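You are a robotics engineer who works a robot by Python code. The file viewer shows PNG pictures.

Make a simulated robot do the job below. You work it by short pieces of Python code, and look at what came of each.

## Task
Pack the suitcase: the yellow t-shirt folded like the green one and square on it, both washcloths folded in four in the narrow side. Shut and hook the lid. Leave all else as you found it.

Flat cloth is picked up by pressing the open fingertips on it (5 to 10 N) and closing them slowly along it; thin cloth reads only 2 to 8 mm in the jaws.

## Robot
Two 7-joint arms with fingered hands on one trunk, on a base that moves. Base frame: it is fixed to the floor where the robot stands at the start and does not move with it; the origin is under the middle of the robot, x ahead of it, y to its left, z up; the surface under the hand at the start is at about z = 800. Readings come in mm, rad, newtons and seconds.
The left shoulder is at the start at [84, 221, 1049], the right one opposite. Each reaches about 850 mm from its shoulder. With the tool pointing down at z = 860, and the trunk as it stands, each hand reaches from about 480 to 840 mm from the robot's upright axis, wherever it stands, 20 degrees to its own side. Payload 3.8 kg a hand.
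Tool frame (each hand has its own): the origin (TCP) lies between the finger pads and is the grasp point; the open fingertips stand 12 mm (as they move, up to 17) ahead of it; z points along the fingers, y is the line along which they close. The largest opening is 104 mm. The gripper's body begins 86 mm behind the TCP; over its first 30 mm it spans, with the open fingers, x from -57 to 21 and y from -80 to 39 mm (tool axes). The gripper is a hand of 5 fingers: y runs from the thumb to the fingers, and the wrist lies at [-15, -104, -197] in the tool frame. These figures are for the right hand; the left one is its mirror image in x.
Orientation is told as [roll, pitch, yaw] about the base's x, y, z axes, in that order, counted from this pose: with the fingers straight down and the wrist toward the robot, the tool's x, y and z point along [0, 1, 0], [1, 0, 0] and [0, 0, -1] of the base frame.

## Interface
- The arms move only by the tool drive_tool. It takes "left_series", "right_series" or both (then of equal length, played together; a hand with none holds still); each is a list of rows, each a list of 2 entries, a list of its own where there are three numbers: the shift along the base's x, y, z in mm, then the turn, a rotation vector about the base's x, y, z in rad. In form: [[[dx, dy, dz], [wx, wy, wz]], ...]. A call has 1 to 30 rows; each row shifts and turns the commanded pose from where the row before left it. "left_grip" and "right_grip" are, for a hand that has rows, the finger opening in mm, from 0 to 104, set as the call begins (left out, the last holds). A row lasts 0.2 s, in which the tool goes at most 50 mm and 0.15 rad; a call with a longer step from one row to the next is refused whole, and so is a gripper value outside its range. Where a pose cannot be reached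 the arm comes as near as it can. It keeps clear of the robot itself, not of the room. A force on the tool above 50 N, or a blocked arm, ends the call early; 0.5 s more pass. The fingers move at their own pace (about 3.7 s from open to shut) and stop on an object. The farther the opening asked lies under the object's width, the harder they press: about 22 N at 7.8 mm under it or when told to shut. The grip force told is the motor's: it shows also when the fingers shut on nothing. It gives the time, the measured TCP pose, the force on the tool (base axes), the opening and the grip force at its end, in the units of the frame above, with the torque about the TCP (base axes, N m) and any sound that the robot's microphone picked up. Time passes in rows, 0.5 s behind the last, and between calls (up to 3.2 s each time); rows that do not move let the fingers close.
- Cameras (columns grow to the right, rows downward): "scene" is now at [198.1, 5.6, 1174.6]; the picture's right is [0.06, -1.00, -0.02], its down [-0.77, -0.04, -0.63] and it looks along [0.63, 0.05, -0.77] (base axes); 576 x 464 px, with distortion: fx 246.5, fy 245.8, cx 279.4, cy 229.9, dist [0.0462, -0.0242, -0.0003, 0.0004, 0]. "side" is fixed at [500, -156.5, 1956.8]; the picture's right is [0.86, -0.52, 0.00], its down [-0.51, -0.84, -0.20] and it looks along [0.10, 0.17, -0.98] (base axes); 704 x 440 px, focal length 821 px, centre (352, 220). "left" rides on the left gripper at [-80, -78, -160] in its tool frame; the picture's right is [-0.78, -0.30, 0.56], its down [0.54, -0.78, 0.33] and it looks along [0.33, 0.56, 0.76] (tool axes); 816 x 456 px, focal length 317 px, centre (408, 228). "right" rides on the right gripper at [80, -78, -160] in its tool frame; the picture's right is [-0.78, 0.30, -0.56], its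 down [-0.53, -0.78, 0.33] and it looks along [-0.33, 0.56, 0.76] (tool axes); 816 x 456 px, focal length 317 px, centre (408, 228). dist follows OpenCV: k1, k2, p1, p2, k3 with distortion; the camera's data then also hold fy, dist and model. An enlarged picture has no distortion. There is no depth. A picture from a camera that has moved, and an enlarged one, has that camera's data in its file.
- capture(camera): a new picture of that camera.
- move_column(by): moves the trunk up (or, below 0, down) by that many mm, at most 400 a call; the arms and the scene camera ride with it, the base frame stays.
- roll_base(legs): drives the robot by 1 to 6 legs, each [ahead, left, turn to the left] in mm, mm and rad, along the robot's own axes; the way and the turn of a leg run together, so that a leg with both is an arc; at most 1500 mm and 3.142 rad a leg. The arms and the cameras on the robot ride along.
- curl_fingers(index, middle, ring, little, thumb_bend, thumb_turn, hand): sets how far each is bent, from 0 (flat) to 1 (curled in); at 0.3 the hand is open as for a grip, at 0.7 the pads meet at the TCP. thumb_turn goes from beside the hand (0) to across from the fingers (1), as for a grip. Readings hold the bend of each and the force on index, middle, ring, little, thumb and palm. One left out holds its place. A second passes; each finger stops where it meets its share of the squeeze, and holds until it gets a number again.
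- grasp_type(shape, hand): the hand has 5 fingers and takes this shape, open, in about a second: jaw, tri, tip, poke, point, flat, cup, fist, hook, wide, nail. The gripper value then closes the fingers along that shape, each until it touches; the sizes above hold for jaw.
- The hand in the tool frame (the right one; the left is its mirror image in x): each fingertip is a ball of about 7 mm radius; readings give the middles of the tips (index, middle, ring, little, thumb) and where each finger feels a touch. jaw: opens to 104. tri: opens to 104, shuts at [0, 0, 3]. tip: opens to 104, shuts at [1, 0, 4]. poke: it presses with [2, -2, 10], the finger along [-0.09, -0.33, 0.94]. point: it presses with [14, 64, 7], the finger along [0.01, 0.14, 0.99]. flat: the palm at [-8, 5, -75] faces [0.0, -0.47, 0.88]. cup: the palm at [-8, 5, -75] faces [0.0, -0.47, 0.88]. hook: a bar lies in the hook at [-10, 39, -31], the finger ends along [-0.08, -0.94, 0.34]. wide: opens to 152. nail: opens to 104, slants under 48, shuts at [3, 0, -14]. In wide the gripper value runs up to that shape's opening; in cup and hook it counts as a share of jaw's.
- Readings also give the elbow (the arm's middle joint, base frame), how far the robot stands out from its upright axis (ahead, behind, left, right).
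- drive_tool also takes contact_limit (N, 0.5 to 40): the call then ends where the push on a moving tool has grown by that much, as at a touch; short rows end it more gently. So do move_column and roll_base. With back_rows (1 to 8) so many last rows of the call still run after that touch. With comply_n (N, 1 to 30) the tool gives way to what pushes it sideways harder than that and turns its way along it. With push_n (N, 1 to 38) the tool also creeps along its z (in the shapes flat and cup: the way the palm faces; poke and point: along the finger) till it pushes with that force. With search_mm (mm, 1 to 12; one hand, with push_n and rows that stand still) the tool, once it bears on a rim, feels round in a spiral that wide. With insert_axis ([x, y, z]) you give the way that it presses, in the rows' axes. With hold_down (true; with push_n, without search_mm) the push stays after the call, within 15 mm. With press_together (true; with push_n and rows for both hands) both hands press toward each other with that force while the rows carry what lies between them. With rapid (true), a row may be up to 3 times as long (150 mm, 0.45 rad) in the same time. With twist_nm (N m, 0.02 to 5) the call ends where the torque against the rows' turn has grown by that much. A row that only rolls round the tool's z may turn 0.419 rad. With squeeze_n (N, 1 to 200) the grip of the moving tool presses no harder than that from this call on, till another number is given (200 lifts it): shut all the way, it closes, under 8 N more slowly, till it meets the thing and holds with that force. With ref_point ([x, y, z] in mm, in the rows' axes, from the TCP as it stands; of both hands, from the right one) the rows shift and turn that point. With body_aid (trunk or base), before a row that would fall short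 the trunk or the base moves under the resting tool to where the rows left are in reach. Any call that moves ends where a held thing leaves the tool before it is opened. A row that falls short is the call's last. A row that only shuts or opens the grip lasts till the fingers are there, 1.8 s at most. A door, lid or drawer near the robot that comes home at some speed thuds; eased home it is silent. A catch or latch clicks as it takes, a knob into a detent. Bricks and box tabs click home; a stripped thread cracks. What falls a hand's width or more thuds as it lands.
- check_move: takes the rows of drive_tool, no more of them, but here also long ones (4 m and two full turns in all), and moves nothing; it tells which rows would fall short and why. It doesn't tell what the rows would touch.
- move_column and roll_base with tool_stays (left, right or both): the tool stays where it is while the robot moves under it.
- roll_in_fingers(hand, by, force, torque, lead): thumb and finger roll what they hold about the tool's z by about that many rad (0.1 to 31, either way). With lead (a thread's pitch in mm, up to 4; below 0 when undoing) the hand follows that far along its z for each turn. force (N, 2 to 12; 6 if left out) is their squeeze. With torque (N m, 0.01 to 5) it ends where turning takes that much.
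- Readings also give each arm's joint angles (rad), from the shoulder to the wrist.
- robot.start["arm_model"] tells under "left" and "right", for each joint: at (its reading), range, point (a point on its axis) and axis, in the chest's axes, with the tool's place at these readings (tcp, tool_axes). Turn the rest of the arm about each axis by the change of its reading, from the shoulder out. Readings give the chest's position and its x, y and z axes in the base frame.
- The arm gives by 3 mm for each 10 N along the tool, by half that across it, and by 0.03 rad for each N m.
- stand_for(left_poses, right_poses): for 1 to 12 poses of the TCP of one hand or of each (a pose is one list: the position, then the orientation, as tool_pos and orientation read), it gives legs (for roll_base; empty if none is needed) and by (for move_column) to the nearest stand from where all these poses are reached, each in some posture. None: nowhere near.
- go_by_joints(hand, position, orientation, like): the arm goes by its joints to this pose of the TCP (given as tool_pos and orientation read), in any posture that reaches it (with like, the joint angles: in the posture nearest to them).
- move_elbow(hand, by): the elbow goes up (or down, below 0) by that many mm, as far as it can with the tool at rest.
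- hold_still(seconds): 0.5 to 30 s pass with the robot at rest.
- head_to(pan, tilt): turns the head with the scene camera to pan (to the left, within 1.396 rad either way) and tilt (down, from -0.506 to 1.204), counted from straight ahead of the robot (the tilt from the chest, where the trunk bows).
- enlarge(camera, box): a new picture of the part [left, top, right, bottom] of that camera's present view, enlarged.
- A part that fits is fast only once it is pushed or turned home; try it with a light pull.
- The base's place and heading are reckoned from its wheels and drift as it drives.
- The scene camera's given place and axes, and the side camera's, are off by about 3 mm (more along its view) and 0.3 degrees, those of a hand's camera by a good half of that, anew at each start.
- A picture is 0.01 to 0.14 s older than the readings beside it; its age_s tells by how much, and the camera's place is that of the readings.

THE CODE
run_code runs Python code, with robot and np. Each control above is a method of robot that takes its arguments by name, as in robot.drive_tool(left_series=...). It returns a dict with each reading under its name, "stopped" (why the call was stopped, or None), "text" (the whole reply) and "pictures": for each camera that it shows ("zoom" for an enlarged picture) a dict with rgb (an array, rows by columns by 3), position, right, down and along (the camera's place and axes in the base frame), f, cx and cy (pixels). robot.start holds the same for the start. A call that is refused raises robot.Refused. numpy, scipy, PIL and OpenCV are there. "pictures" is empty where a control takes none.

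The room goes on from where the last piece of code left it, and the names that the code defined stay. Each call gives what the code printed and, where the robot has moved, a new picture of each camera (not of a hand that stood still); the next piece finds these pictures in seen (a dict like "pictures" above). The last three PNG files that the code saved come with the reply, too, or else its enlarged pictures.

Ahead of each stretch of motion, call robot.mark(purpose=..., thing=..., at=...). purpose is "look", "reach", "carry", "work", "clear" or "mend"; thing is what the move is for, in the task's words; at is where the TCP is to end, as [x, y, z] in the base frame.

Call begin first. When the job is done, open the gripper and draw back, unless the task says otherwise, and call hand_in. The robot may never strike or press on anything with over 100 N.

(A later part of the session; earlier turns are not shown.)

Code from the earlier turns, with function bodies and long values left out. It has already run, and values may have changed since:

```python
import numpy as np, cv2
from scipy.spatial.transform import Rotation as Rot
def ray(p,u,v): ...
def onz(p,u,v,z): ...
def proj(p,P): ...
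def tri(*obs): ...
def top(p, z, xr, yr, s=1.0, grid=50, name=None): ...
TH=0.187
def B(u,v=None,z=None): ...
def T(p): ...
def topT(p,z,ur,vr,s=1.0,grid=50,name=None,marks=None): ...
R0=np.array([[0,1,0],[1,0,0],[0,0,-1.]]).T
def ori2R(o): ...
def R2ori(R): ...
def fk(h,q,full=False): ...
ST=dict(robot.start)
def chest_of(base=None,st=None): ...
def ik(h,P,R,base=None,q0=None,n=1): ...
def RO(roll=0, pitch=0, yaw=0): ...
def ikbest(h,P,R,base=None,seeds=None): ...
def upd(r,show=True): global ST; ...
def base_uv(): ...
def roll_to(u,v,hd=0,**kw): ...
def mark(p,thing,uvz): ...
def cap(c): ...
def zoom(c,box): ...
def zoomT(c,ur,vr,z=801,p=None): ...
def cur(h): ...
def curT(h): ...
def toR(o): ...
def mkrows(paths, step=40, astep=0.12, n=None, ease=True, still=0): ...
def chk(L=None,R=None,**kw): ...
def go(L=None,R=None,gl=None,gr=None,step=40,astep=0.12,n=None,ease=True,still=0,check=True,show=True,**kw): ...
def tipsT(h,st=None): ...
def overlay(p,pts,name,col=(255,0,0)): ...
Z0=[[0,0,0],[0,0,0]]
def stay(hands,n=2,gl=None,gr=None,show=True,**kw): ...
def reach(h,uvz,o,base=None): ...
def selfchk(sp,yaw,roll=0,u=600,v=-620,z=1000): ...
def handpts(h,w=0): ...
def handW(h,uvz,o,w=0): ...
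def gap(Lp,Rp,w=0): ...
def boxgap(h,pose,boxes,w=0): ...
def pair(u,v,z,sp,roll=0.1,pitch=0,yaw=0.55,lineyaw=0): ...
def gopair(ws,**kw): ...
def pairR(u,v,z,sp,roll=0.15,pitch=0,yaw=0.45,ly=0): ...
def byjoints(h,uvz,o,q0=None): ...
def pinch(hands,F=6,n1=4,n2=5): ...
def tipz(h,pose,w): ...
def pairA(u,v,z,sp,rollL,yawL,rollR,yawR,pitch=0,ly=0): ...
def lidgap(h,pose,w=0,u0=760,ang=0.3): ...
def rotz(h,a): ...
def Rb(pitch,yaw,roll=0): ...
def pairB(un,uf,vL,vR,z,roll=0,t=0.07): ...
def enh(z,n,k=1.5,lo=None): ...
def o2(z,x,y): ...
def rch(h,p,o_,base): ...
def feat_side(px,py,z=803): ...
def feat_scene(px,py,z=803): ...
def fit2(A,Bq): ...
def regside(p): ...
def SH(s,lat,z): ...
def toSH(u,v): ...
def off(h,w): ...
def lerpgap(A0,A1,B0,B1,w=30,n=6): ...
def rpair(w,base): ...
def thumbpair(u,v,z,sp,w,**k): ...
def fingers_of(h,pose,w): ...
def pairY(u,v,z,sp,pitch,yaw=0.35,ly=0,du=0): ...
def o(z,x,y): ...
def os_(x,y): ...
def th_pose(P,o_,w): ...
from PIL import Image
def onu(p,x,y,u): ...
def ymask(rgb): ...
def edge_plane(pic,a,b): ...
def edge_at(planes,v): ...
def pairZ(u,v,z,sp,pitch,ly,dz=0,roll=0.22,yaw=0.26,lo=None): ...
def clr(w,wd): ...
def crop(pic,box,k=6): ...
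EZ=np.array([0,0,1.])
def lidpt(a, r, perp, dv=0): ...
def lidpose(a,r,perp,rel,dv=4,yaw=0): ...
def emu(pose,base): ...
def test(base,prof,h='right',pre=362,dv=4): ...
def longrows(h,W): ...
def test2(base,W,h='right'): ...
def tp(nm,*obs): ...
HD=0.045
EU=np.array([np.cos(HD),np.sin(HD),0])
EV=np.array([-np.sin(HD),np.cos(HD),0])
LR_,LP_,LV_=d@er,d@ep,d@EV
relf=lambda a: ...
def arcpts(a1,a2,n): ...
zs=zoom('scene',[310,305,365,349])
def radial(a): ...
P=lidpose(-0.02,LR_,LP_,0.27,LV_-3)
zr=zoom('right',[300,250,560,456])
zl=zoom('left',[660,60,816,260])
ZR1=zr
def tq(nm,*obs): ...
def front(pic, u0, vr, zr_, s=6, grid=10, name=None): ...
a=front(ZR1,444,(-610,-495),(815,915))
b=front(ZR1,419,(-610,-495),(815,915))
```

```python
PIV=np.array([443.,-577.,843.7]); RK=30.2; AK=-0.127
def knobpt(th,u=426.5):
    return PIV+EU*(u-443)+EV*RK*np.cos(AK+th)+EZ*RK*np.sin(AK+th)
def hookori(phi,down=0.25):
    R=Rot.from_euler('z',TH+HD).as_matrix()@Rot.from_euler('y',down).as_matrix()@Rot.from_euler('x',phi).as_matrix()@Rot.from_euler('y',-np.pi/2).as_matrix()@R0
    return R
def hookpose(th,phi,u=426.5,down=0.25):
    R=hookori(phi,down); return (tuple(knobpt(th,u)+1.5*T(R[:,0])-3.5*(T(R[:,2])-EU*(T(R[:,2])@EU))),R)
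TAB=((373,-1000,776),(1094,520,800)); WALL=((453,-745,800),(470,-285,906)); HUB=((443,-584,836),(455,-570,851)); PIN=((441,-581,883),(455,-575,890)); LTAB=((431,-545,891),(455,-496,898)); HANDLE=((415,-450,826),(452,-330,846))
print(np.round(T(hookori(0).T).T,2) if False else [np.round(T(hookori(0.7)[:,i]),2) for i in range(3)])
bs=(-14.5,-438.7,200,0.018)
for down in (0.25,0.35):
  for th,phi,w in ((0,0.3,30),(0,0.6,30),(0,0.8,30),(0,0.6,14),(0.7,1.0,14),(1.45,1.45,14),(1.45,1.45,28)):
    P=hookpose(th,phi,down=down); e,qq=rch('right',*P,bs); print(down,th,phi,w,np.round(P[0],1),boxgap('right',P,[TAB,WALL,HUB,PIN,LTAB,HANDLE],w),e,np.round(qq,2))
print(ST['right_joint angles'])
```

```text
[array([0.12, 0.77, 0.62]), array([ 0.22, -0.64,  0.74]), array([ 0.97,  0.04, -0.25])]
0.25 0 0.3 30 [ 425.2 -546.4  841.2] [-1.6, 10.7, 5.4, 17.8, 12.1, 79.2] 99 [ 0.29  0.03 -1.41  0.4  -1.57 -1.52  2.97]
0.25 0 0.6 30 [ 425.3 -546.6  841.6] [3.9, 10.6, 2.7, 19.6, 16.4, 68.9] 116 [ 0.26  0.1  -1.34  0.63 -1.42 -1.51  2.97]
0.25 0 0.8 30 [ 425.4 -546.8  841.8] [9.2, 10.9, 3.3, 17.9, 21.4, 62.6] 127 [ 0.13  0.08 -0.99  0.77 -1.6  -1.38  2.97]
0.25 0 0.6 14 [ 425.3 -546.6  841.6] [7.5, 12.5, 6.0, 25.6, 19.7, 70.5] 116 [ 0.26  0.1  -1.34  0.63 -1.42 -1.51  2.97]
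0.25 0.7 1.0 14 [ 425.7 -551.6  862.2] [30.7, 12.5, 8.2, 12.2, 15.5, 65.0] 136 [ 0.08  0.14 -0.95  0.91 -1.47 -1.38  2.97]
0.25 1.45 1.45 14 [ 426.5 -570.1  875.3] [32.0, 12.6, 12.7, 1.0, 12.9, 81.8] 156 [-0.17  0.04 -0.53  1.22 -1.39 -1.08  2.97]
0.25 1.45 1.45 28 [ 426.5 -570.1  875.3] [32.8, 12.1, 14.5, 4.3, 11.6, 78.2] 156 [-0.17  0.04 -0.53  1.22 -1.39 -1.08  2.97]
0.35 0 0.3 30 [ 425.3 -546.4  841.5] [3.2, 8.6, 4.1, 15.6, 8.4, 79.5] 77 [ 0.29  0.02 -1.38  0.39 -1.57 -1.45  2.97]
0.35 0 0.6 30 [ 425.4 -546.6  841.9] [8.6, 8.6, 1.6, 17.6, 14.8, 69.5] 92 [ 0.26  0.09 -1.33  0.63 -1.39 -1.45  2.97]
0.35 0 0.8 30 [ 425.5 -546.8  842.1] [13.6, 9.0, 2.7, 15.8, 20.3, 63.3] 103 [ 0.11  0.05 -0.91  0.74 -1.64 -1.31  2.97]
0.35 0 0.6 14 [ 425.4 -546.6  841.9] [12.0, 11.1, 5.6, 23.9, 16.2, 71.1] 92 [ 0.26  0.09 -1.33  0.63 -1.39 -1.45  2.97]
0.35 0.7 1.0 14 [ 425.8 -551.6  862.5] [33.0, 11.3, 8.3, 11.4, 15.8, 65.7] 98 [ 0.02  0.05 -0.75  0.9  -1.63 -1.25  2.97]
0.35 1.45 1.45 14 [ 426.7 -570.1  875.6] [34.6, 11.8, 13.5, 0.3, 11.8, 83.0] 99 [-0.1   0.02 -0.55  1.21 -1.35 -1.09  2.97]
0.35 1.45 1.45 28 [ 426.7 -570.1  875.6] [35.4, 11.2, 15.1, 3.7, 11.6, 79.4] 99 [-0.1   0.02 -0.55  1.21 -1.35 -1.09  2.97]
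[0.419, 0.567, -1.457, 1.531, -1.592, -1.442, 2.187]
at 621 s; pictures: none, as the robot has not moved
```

```python
def path_hook(phi0,phi1,down=0.33):
    return [((405,-520,893),None),hookpose(0,phi0,398,down),hookpose(0,phi0,426,down)]+[hookpose(t,phi0+(phi1-phi0)*t/1.5,426,down) for t in (0.375,0.75,1.125,1.5)]
for ph in ((0.6,1.45),(0.5,1.2),(0.45,0.9),(0.4,0.4)):
    rows=mkrows({'right':path_hook(*ph)},30,0.12); print(ph,len(rows['right_series']),robot.check_move(**rows)['text'].split('\n')[0][:260])
```

```text
(0.6, 1.45) 16 every row is in reach
(0.5, 1.2) 14 right hand would fall short: row 6 (row 6: the arm would meet the robot's body; short by 9.0 mm and 0.105 rad; another posture of the arm reaches the last pose; with body_aid the robot looks for a place from which the rows are in reach)
(0.45, 0.9) 11 right hand would fall short: row 5 (row 5: the arm would meet the robot's body; short by 9.0 mm and 0.07 rad; another posture of the arm reaches the last pose; with body_aid the robot looks for a place from which the rows are in reach)
(0.4, 0.4) 9 right hand would fall short: row 5 (row 5: the arm would meet the robot's body; short by 8.0 mm and 0.052 rad; another posture of the arm reaches the last pose; with body_aid the robot looks for a place from which the rows are in reach)
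at 621 s; pictures: scene, side
```

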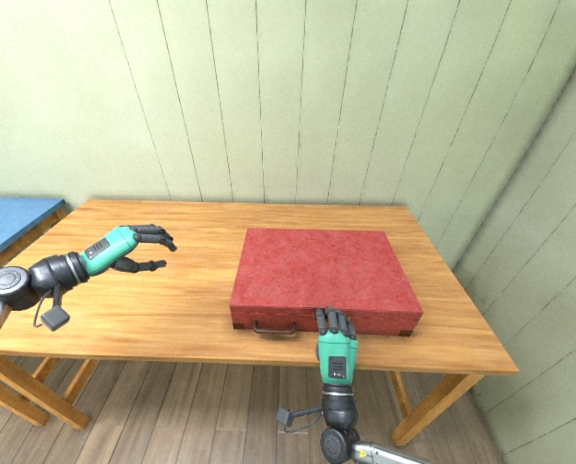

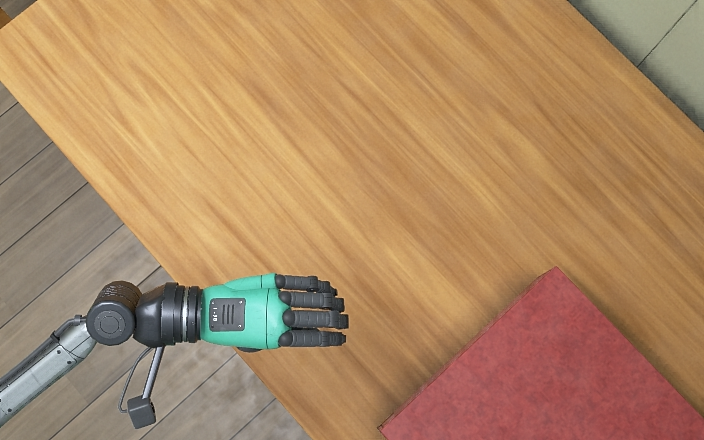

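```python
def follow(h,W,base,q0):
    b=(*B(base[0],base[1],0)[:2],TH+base[3],base[2]); qq=np.array(q0)
    for P,o in W:
        qq,ep,er=ik(h,B(P),toR(o),b,q0=qq); print('  ',np.round(P),round(float(ep),1),round(float(er),3),np.round(qq,2))
W=path_hook(0.6,1.45); W[0]=(W[0][0],cur('right')[1])
for base in ((-14.5,-438.7,200,0.018),(-14.5,-438.7,90,0.018),(-60,-438.7,90,0.018)):
    print(base); follow('right',W,base,ST['right_joint angles'])
```

```text
(-14.5, -438.7, 200, 0.018)
   [ 405 -520  893] 32.1 0.043 [ 0.31 -0.14 -1.52  0.06 -1.67 -1.63  2.94]
   [ 397. -548.  842.] 50.4 0.366 [ 0.28 -0.18 -1.32  0.06 -1.51 -1.55  2.97]
   [ 425. -547.  842.] 56.8 0.366 [ 0.32 -0.17 -1.3   0.06 -1.53 -1.5   2.97]
   [ 425. -547.  853.] 43.3 0.452 [ 0.33 -0.21 -1.19  0.06 -1.52 -1.48  2.97]
   [ 425. -552.  864.] 53.0 0.307 [ 0.06  0.12 -0.9   0.92 -1.47 -1.33  2.97]
   [ 426. -561.  872.] 50.3 0.348 [-0.02  0.11 -0.76  1.08 -1.39 -1.24  2.97]
   [ 426. -572.  876.] 38.8 0.343 [-0.11  0.03 -0.54  1.22 -1.36 -1.08  2.97]
(-14.5, -438.7, 90, 0.018)
   [ 405 -520  893] 0.1 0.0 [ 0.33  0.38 -1.51  1.1  -1.67 -1.57  2.43]
   [ 397. -548.  842.] 0.8 0.003 [ 0.19  0.18 -1.25  0.87 -1.57 -1.58  2.97]
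   [ 425. -547.  842.] 3.5 0.012 [ 0.23  0.15 -1.21  0.82 -1.57 -1.53  2.97]
   [ 425. -547.  853.] 8.5 0.034 [ 0.14  0.17 -1.05  1.02 -1.57 -1.47  2.97]
   [ 425. -552.  864.] 16.1 0.098 [-0.05  0.11 -0.74  1.18 -1.7  -1.31  2.97]
   [ 426. -561.  872.] 13.9 0.123 [-0.14  0.06 -0.61  1.32 -1.63 -1.22  2.97]
   [ 426. -572.  876.] 15.7 0.15 [-0.26 -0.07 -0.41  1.44 -1.63 -1.05  2.97]
(-60, -438.7, 90, 0.018)
   [ 405 -520  893] 0.0 0.0 [ 0.4   0.32 -1.49  0.97 -1.64 -1.51  2.49]
   [ 397. -548.  842.] 5.6 0.019 [ 0.26  0.14 -1.19  0.8  -1.57 -1.49  2.97]
   [ 425. -547.  842.] 9.4 0.032 [ 0.3   0.11 -1.16  0.74 -1.57 -1.44  2.97]
   [ 425. -547.  853.] 12.3 0.048 [ 0.21  0.12 -0.99  0.93 -1.57 -1.38  2.97]
   [ 425. -552.  864.] 17.3 0.104 [ 0.05  0.05 -0.67  1.08 -1.71 -1.23  2.97]
   [ 426. -561.  872.] 16.0 0.124 [-0.04 -0.   -0.54  1.21 -1.65 -1.14  2.97]
   [ 426. -572.  876.] 15.3 0.137 [-0.13 -0.12 -0.35  1.33 -1.64 -0.99  2.97]
at 621 s; pictures: none, as the robot has not moved
```

```python
for base in ((-14.5,-438.7,0,0.018),(-14.5,-438.7,-100,0.018),(-60,-438.7,-100,0.018)):
    print(base); follow('right',W,base,ST['right_joint angles'])
for ph,down,up in (((0.6,1.45),0.33,398),((0.6,1.45),0.4,402),((0.65,1.3),0.4,402)):
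    Wp=path_hook(*ph,down); Wp[1]=hookpose(0,ph[0],up,down)
    for k in (2,3,len(Wp)):
        rows=mkrows({'right':Wp[:k]},20,0.1); print(ph,down,k,len(rows['right_series']),robot.check_move(**rows)['text'].split('\n')[0][:200])
```

```text
(-14.5, -438.7, 0, 0.018)
   [ 405 -520  893] 0.0 0.0 [ 0.36  0.6  -1.49  1.59 -1.63 -1.5   2.17]
   [ 397. -548.  842.] 0.1 0.0 [ 0.25  0.46 -1.37  1.43 -1.43 -1.65  2.66]
   [ 425. -547.  842.] 0.0 0.0 [ 0.29  0.43 -1.35  1.38 -1.4  -1.6   2.68]
   [ 425. -547.  853.] 0.0 0.0 [ 0.26  0.41 -1.29  1.45 -1.33 -1.63  2.76]
   [ 425. -552.  864.] 0.0 0.0 [ 0.23  0.4  -1.22  1.53 -1.24 -1.65  2.85]
   [ 426. -561.  872.] 0.0 0.0 [ 0.2   0.4  -1.15  1.62 -1.15 -1.65  2.94]
   [ 426. -572.  876.] 0.0 0.0 [ 0.03  0.33 -0.91  1.7  -1.19 -1.52  2.97]
(-14.5, -438.7, -100, 0.018)
   [ 405 -520  893] 0.0 0.0 [ 0.4   0.77 -1.43  1.98 -1.54 -1.43  1.93]
   [ 397. -548.  842.] 0.1 0.0 [ 0.27  0.62 -1.34  1.86 -1.39 -1.65  2.39]
   [ 425. -547.  842.] 0.0 0.0 [ 0.31  0.59 -1.31  1.81 -1.35 -1.61  2.4 ]
   [ 425. -547.  853.] 0.0 0.0 [ 0.29  0.55 -1.25  1.85 -1.28 -1.66  2.49]
   [ 425. -552.  864.] 0.0 0.0 [ 0.26  0.51 -1.18  1.9  -1.2  -1.7   2.57]
   [ 426. -561.  872.] 0.0 0.0 [ 0.23  0.49 -1.11  1.96 -1.11 -1.73  2.67]
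   [ 426. -572.  876.] 0.0 0.0 [ 0.19  0.47 -1.03  2.02 -1.02 -1.75  2.77]
(-60, -438.7, -100, 0.018)
   [ 405 -520  893] 0.0 0.0 [ 0.47  0.73 -1.38  1.89 -1.48 -1.36  1.98]
   [ 397. -548.  842.] 0.1 0.0 [ 0.33  0.58 -1.28  1.77 -1.33 -1.57  2.41]
   [ 425. -547.  842.] 0.0 0.0 [ 0.38  0.55 -1.26  1.7  -1.3  -1.52  2.42]
   [ 425. -547.  853.] 0.0 0.0 [ 0.35  0.5  -1.2   1.75 -1.22 -1.58  2.5 ]
   [ 425. -552.  864.] 0.0 0.0 [ 0.32  0.47 -1.13  1.8  -1.15 -1.62  2.58]
   [ 426. -561.  872.] 0.0 0.0 [ 0.3   0.44 -1.05  1.85 -1.06 -1.65  2.66]
   [ 426. -572.  876.] 0.0 0.0 [ 0.26  0.42 -0.97  1.91 -0.96 -1.67  2.75]
(0.6, 1.45) 0.33 2 9 every row is in reach
(0.6, 1.45) 0.33 3 11 every row is in reach
(0.6, 1.45) 0.33 7 19 every row is in reach
(0.6, 1.45) 0.4 2 10 every row is in reach
(0.6, 1.45) 0.4 3 11 every row is in reach
(0.6, 1.45) 0.4 7 19 every row is in reach
(0.65, 1.3) 0.4 2 10 every row is in reach
(0.65, 1.3) 0.4 3 11 every row is in reach
(0.65, 1.3) 0.4 7 18 every row is in reach
at 621 s; pictures: scene, side
```

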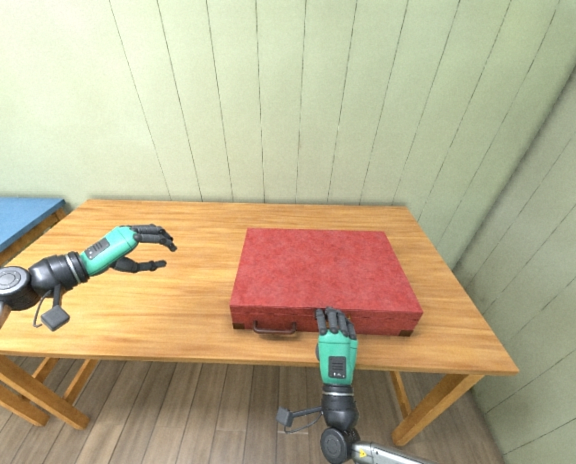

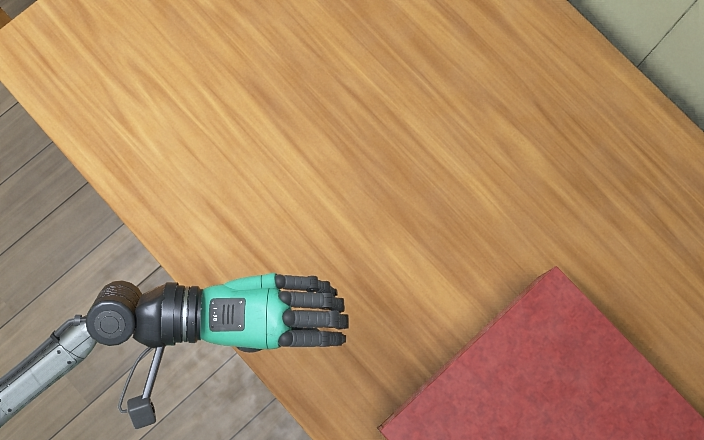

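```python
DN=0.36
mark('reach','hook',tuple(knobpt(0)))
Wp=[((412,-518,896),hookori(0.08,0.29)),hookpose(0,0.6,402,DN)]
rows=mkrows({'right':Wp},20,0.1); rows['right_series']=[Z0]*3+rows['right_series']
t=robot.check_move(**rows)['text']; print(t.split('\n')[0])
assert 'every row' in t
r=upd(robot.drive_tool(**rows,right_grip=30))
print(tipsT('right').round(1))
zr=zoom('right',[300,200,500,400]); zs=zoom('scene',[300,295,380,360])
```

```text
every row is in reach
t=624.6 stop=None
  l uvz=[ 463.9 -160.3 1041.7] ori=[ 0.   -0.81 -0.7 ] F=[-0.7 -0.3 -0.3] w=25.2 ff=0.2
  r uvz=[ 400.2 -547.   841.9] ori=[ 1.   -0.88 -1.06] F=[0.1 1.  0.7] w=27.2 ff=0.1
  | right joints allow a turn about the tool's z of: [0.873, -5.411]
[[ 412.2 -554.8  860.6]
 [ 409.2 -568.8  851.2]
 [ 402.6 -583.4  845.4]
 [ 389.9 -596.7  842.9]
 [ 396.2 -534.6  823.3]]
at 625 s; pictures: scene, right, side, 953_zoom.png, 954_zoom.png
```

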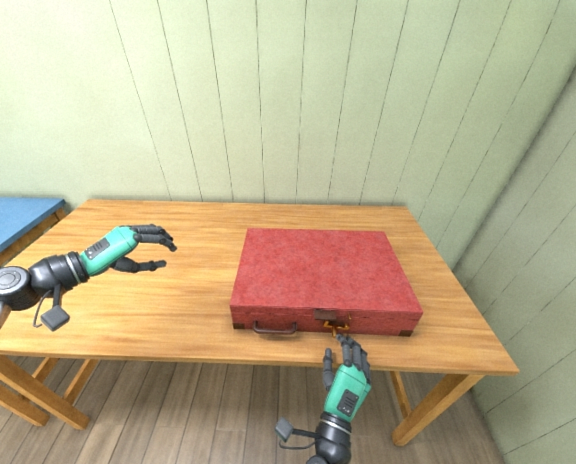

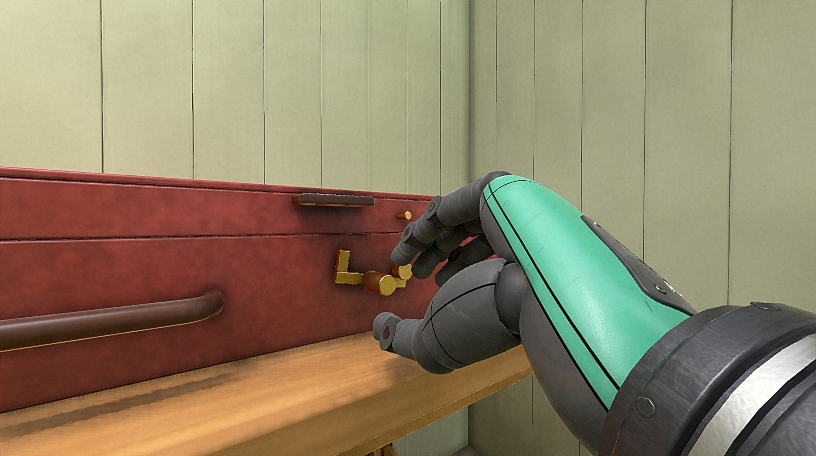

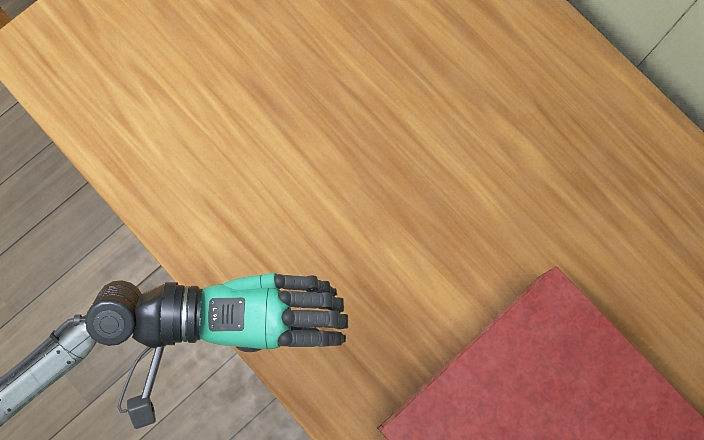

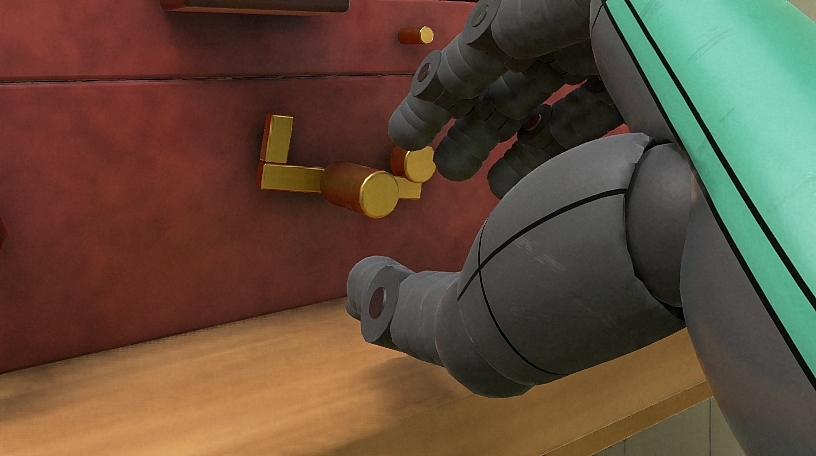

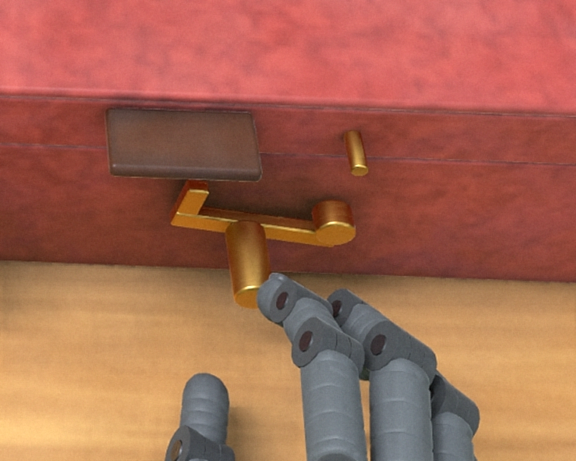

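```python
ZR2=zr
tq('knob r+r',(zr,379,194),(ZR1,389,380)); tq('knob r+s',(zr,379,194),(zs,250,296))
tq('hub r+r',(zr,421,164),(ZR1,437,369)); tq('hub r+s',(zr,421,164),(zs,337,233))
tq('pin r+r',(zr,427,35),(ZR1,501,222)); tq('pin r+s',(zr,427,35),(zs,360,170))
tq('index',(zr,410,128),(zs,277,295)); tq('thumb',(zr,372,282),(zs,204,395))
for nm,px,u in (('hub',(421,164),443),('knob',(379,194),418.5),('pin',(427,35),441)): print(nm,onu(zr,*px,u))
a=front(zr,444,(-610,-495),(815,915),name='t1.png')
```

```text
knob r+r [ 417.3 -546.8  840.3] [0.1, 0.1]
knob r+s [ 417.8 -542.4  841.1] [4.1, 4.1]
hub r+r [ 442.2 -576.9  843.4] [0.4, 0.4]
hub r+s [ 442.9 -573.7  843.8] [3.2, 3.2]
pin r+r [ 442.3 -579.3  886.5] [0.0, 0.0]
pin r+s [ 440.2 -574.2  886.8] [3.2, 3.2]
index [ 408.3 -547.3  860.3] [3.5, 3.5]
thumb [ 390.1 -525.9  826.3] [3.3, 3.3]
hub [ 443.  -577.7  842.9]
knob [ 418.5 -547.5  839.9]
pin [ 441.  -578.5  886.5]
at 625 s; pictures: t1.png
```

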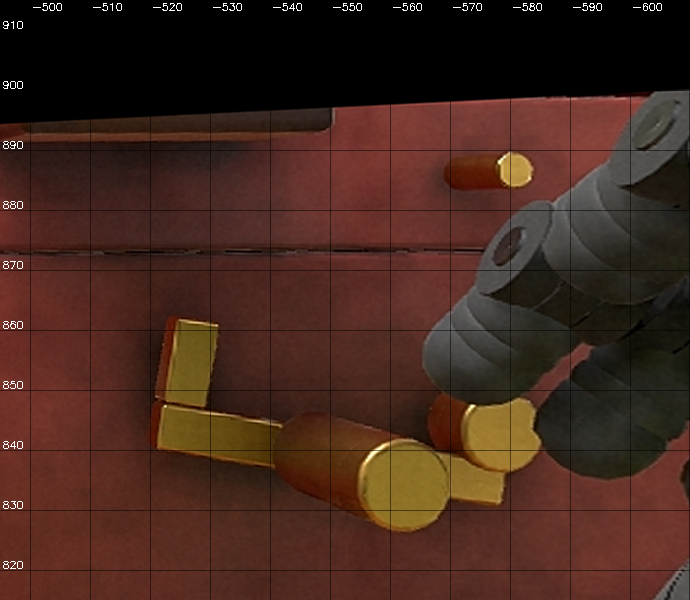

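```python
PIV=np.array([442.5,-577.,843.4]); AK=-0.106
def knobpt(th,u=426.5): return PIV+EU*(u-442.5)+EV*RK*np.cos(AK+th)+EZ*RK*np.sin(AK+th)
r=go(R=[hookpose(0,0.6,426,DN)],step=10,contact_limit=3)
if r['stopped'] is None:
    r=stay(['right'],1,gr=0,squeeze_n=12)
print(ST['right_finger forces'],ST.get('right_touch'),tipsT('right').round(1))
zr=zoom('right',[320,220,480,380]); zs=zoom('scene',[300,295,380,360])
```

```text
t=626.1 stop=None
  l uvz=[ 464.  -160.4 1041.7] ori=[ 0.   -0.81 -0.7 ] F=[-0.6  0.   0. ] w=25.2 ff=0.1
  r uvz=[ 425.1 -546.1  842.1] ori=[ 0.98 -0.88 -1.05] F=[-0.2  1.2  0.5] w=27.2 ff=0.0
  | right joints allow a turn about the tool's z of: [0.873, -5.585]
t=627.5 stop=None
  l uvz=[ 463.9 -160.1 1041.6] ori=[ 0.   -0.81 -0.7 ] F=[-0.5 -0.2 -0.1] w=25.2 ff=0.0
  r uvz=[ 425.6 -545.8  842.5] ori=[ 0.98 -0.88 -1.05] F=[-0.3  2.   1.1] w=5.0 ff=8.2
  | right joints allow a turn about the tool's z of: [0.873, -5.585]
[3.6, 4.6, 0.1, 0.0, 7.0, 0.0] [[1.9, 5.8, 5.8], [-9.5, 6.1, 5.9], None, None, [-1.9, -5.0, 1.9]] [[ 433.1 -546.   851.1]
 [ 431.5 -560.5  843.4]
 [ 422.7 -571.5  830.5]
 [ 409.7 -585.7  827.9]
 [ 426.4 -539.2  834.3]]
at 628 s; pictures: scene, right, side, 959_zoom.png, 960_zoom.png
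```

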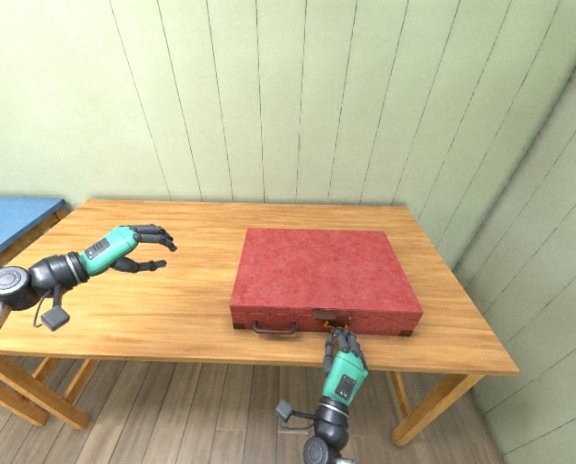

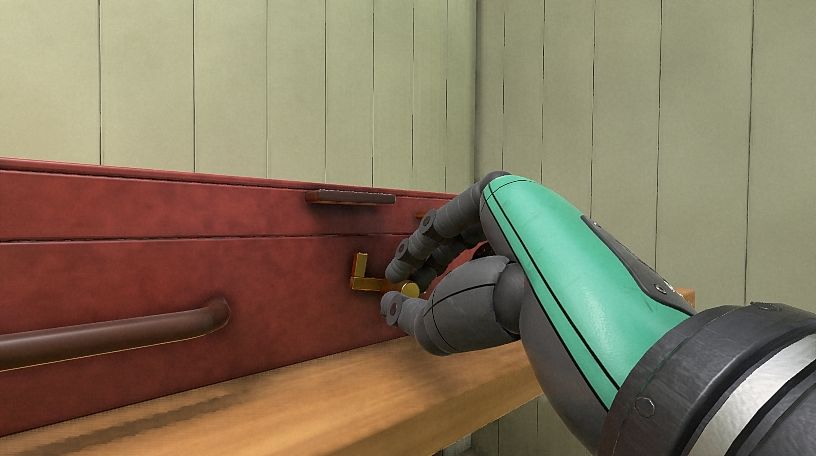

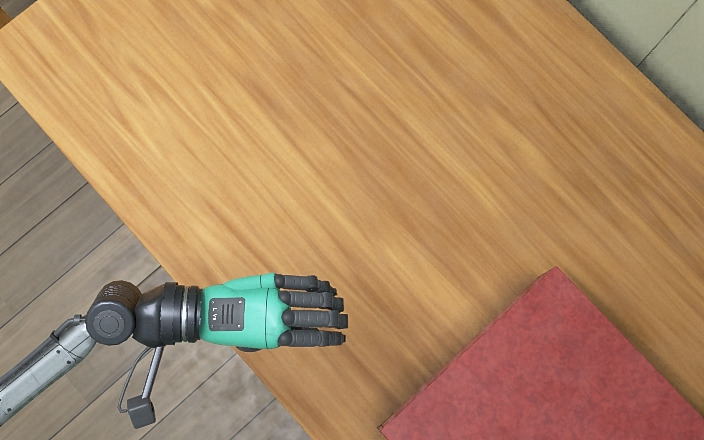

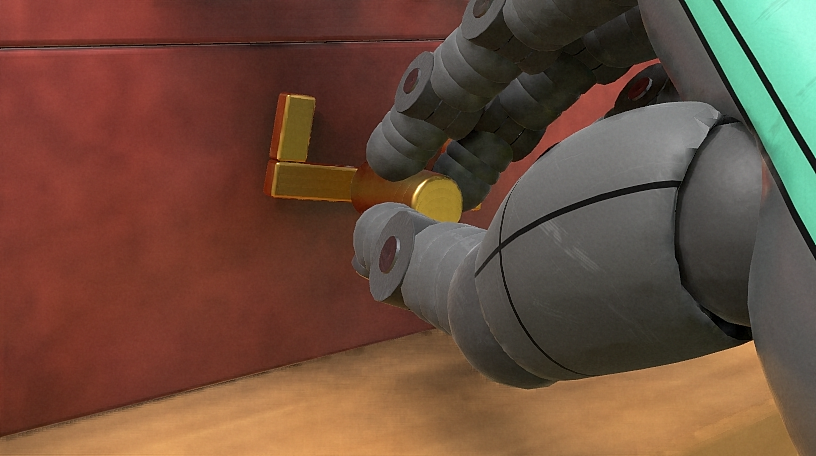

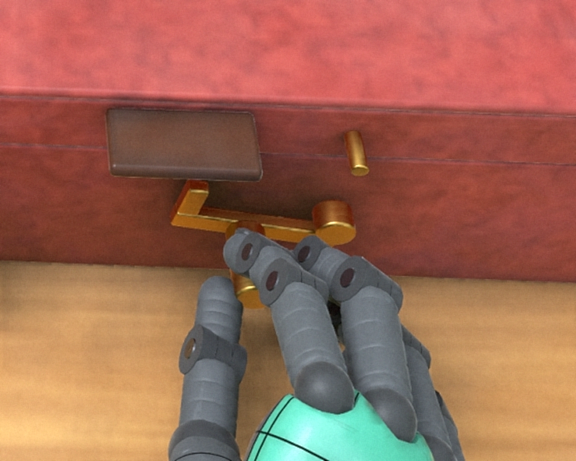

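```python
mark('work','hook',tuple(knobpt(1.45)))
ths=np.linspace(0,1.42,8)[1:]
Wp=[hookpose(t,0.6+0.78*t/1.42,426-1.2*t/1.42,DN) for t in ths]
r=go(R=Wp,step=6,astep=0.08,contact_limit=6)
print(ST['right_finger forces'],ST.get('right_touch'),tipsT('right').round(1),T(ST['right_torque']).round(2))
zr=zoom('right',[320,200,500,380]); zs=zoom('scene',[300,290,380,355])
```

```text
t=630.1 stop=stopped in row 10 (right hand): the force on the tool changed by as much as was asked; the commanded pose now lies on the row's line, as far along as the tool got
  l uvz=[ 464.  -160.3 1041.6] ori=[ 0.   -0.81 -0.7 ] F=[-0.4 -0.3 -0.1] w=25.2 ff=0.0
  r uvz=[ 424.8 -559.2  873.3] ori=[ 1.18 -0.33 -1.39] F=[0.5 2.1 3.1] w=4.1 ff=12.5
  | right joints allow a turn about the tool's z of: [0.698, -2.793]
  | stopped in row 10 (right hand): the force on the tool changed by as much as was asked; the commanded pose now lies on the row's line, as far along as the tool got
[4.1, 7.3, 0.0, 0.0, 10.2, 0.0] [[1.8, 5.0, 8.5], [-9.7, 8.6, 5.4], None, None, [-2.1, -4.0, 2.4]] [[ 430.5 -563.6  879.9]
 [ 427.6 -574.7  865.6]
 [ 416.9 -573.2  849.8]
 [ 401.3 -580.9  841.1]
 [ 426.  -552.8  872.9]] [ 0.05  0.04 -0.16]
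at 630 s; pictures: scene, right, side, 964_zoom.png, 965_zoom.png
```

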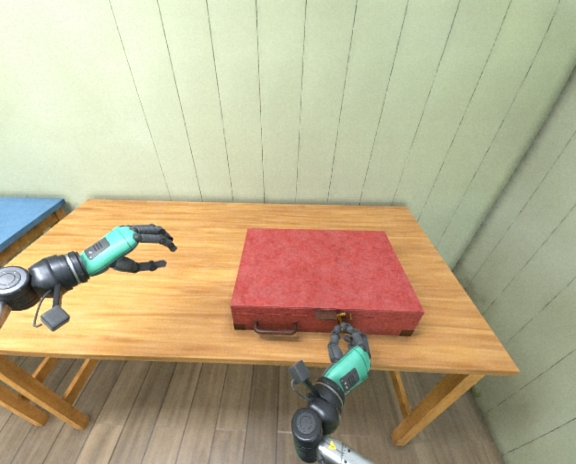

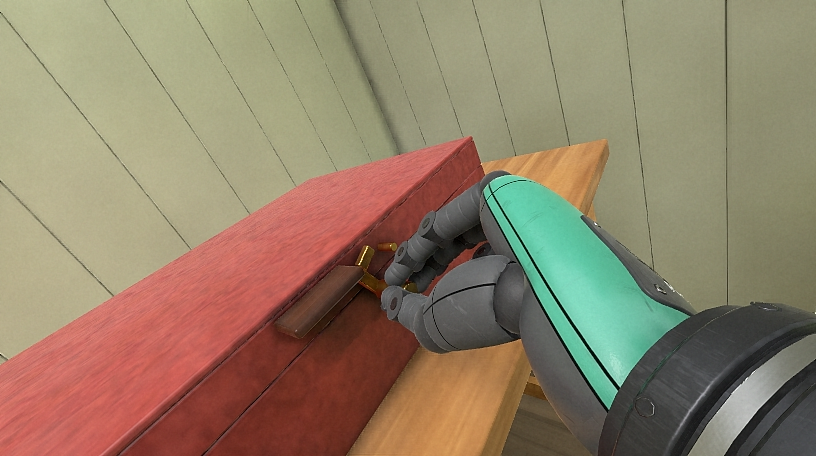

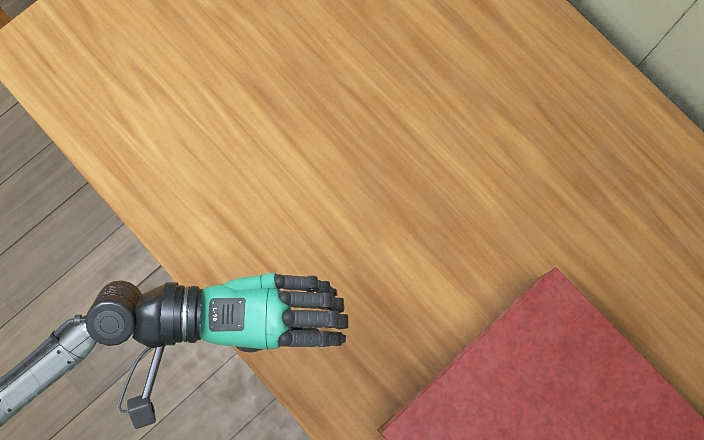

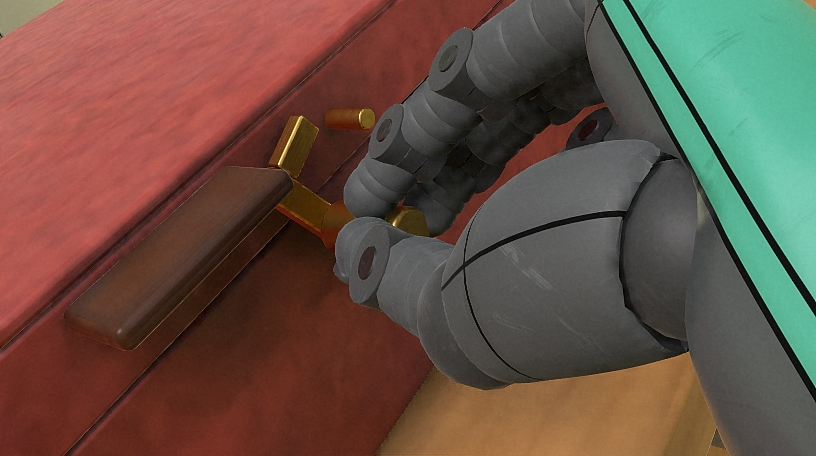

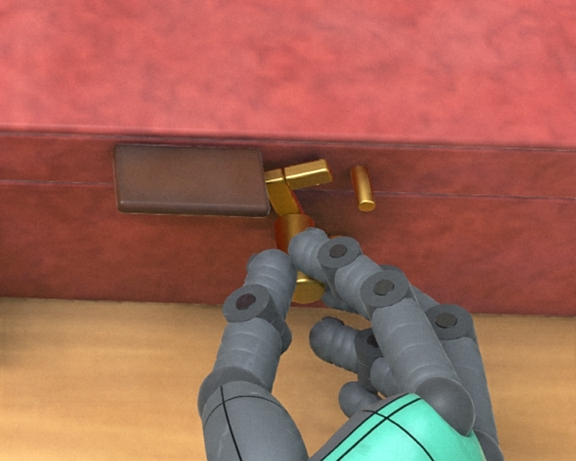

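```python
ZR3=zr; ZS3=zs
tq('pin r+s',(zr,367,119),(zs,366,206)); print('pin',onu(zr,367,119,441.5))
a=front(zr,444.5,(-610,-495),(825,925),name='t1.png')
Rp=(curT('right'),cur('right')[1])
for yaw in (-0.3,-0.6):
    Lh=((505,-365,917),RO(0,-0.1,yaw))
    print(yaw,gap(Lh,Rp,10),gap(Lh,hookpose(1.5,1.45,426,DN),10),gap(Lh,hookpose(1.5,1.45,380,DN),30))
    chk(L=[((490,-290,985),RO(0,-0.35,(yaw-0.7)/2)),((505,-365,925),Lh[1])],step=36)
```

```text
pin r+s [ 436.7 -573.6  891.9] [2.2, 2.2]
pin [ 441.5 -579.9  887.7]
-0.3 98.6 86.4 122.1
rows 8 every row is in reach
-0.6 107.4 103.6 134.0
rows 8 every row is in reach
at 630 s; pictures: scene, side, t1.png
```

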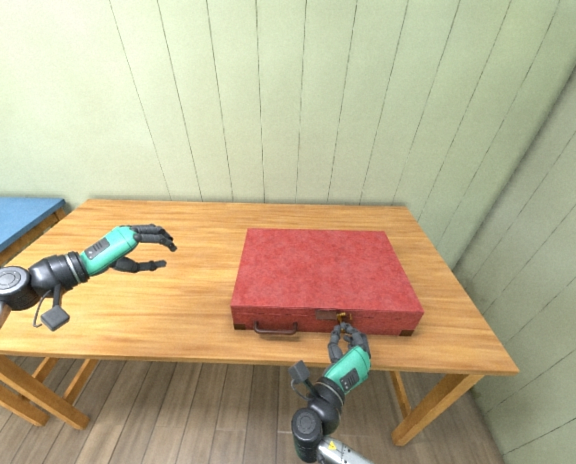

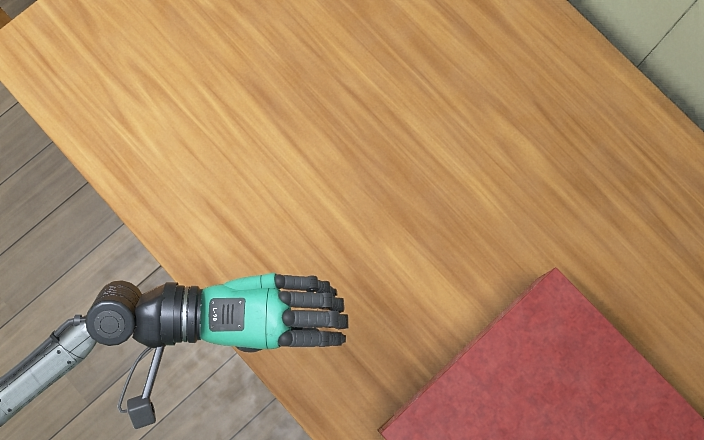

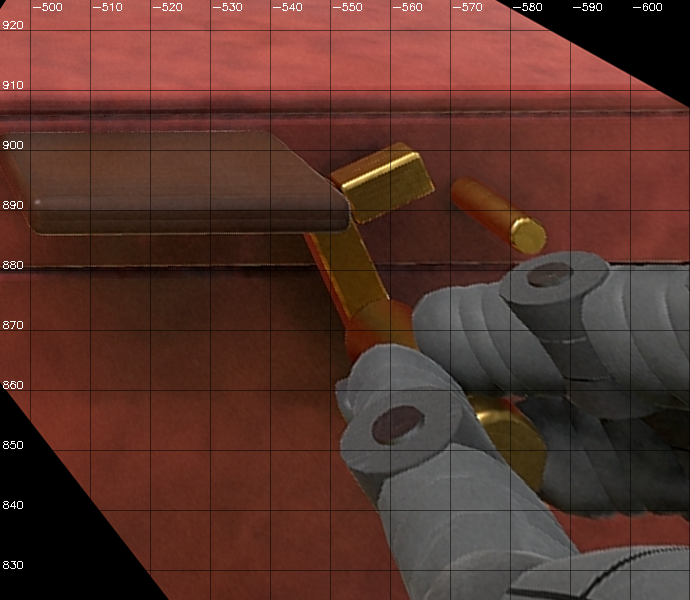

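```python
mark('work','lid',(505,-375,916))
o=RO(0,-0.08,-0.5)
r=go(L=[((490,-295,985),RO(0,-0.33,-0.6)),((505,-375,924),o)],gl=20,step=36)
r=stay(['left'],3,push_n=14,hold_down=True)
```

```text
t=632.0 stop=None
  l uvz=[ 504.5 -374.9  924.3] ori=[ 0.   -0.08 -0.5 ] F=[-0.6 -0.1  0.1] w=19.6 ff=0.1
  r uvz=[ 424.9 -559.   873.4] ori=[ 1.18 -0.33 -1.39] F=[0.4 2.5 3.5] w=2.9 ff=12.1
  | left joints allow a turn about the tool's z of: [2.269, -1.92]
t=632.8 stop=None
  l uvz=[ 504.7 -375.5  921.1] ori=[ 0.   -0.08 -0.5 ] F=[-3.2  1.3 13.9] w=20.4 ff=0.1
  r uvz=[ 424.6 -559.1  873.9] ori=[ 1.19 -0.33 -1.39] F=[2.3 2.9 3.8] w=2.7 ff=11.8
  | left joints allow a turn about the tool's z of: [2.269, -2.094]
at 633 s; pictures: scene, left, side
```

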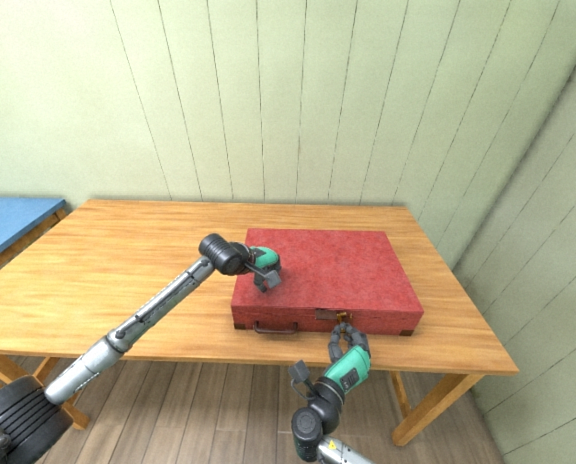

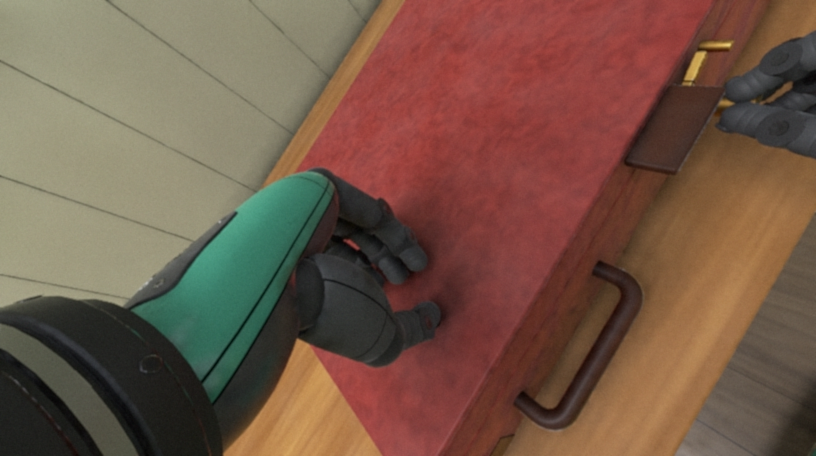

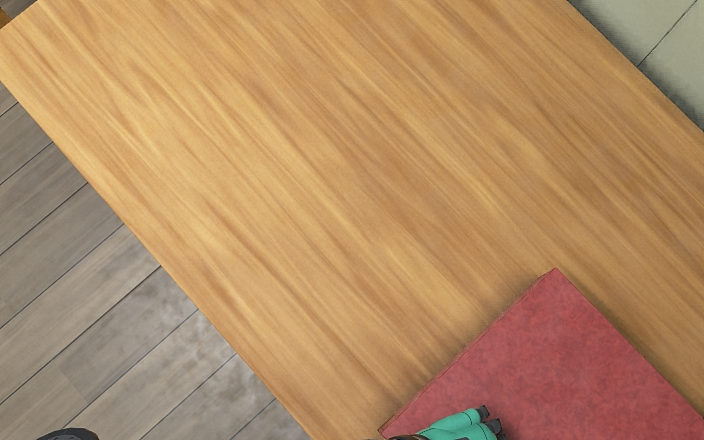

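```python
mark('work','hook',(425,-574,881))
P0=curT('right'); Rn=cur('right')[1]
def kd(t): return EV*RK*np.cos(AK+t)+EZ*RK*np.sin(AK+t)
Wp=[]
for t in np.linspace(1.0,1.56,5)[1:]:
    s=(t-1.0)/0.56
    Wp.append((tuple(P0+kd(t)-kd(1.0)+EZ*1.2*min(1,2*s)-EU*0.5*s),Rot.from_rotvec(B(EU)*0.3*s).as_matrix()@Rn))
print(np.round(Wp[-1][0],1))
r=go(R=Wp,step=2.5,astep=0.05,contact_limit=9)
print(ST['right_finger forces'],ST.get('right_touch'),T(ST['right_torque']).round(2))
zr=zoom('right',[320,200,500,380]); zl=zoom('left',[640,10,816,150]); zs=zoom('scene',[310,295,380,350])
```

```text
[ 424.8 -574.5  881.6]
t=635.1 stop=None
  l uvz=[ 504.8 -375.4  920.8] ori=[ 0.   -0.08 -0.5 ] F=[-3.6  1.  11.9] w=21.8 ff=0.0
  r uvz=[ 424.9 -573.7  882.2] ori=[ 1.23 -0.03 -1.39] F=[1.3 6.6 3.7] w=2.7 ff=12.4
  | right joints allow a turn about the tool's z of: [1.047, -3.142]
[0.1, 6.4, 0.1, 0.1, 13.5, 0.0] [None, [-10.0, 5.2, 3.9], None, None, [-2.9, -6.4, 4.3]] [ 0.05 -0.01 -0.17]
at 635 s; pictures: scene, right, side, 976_zoom.png, 977_zoom.png, 978_zoom.png
```

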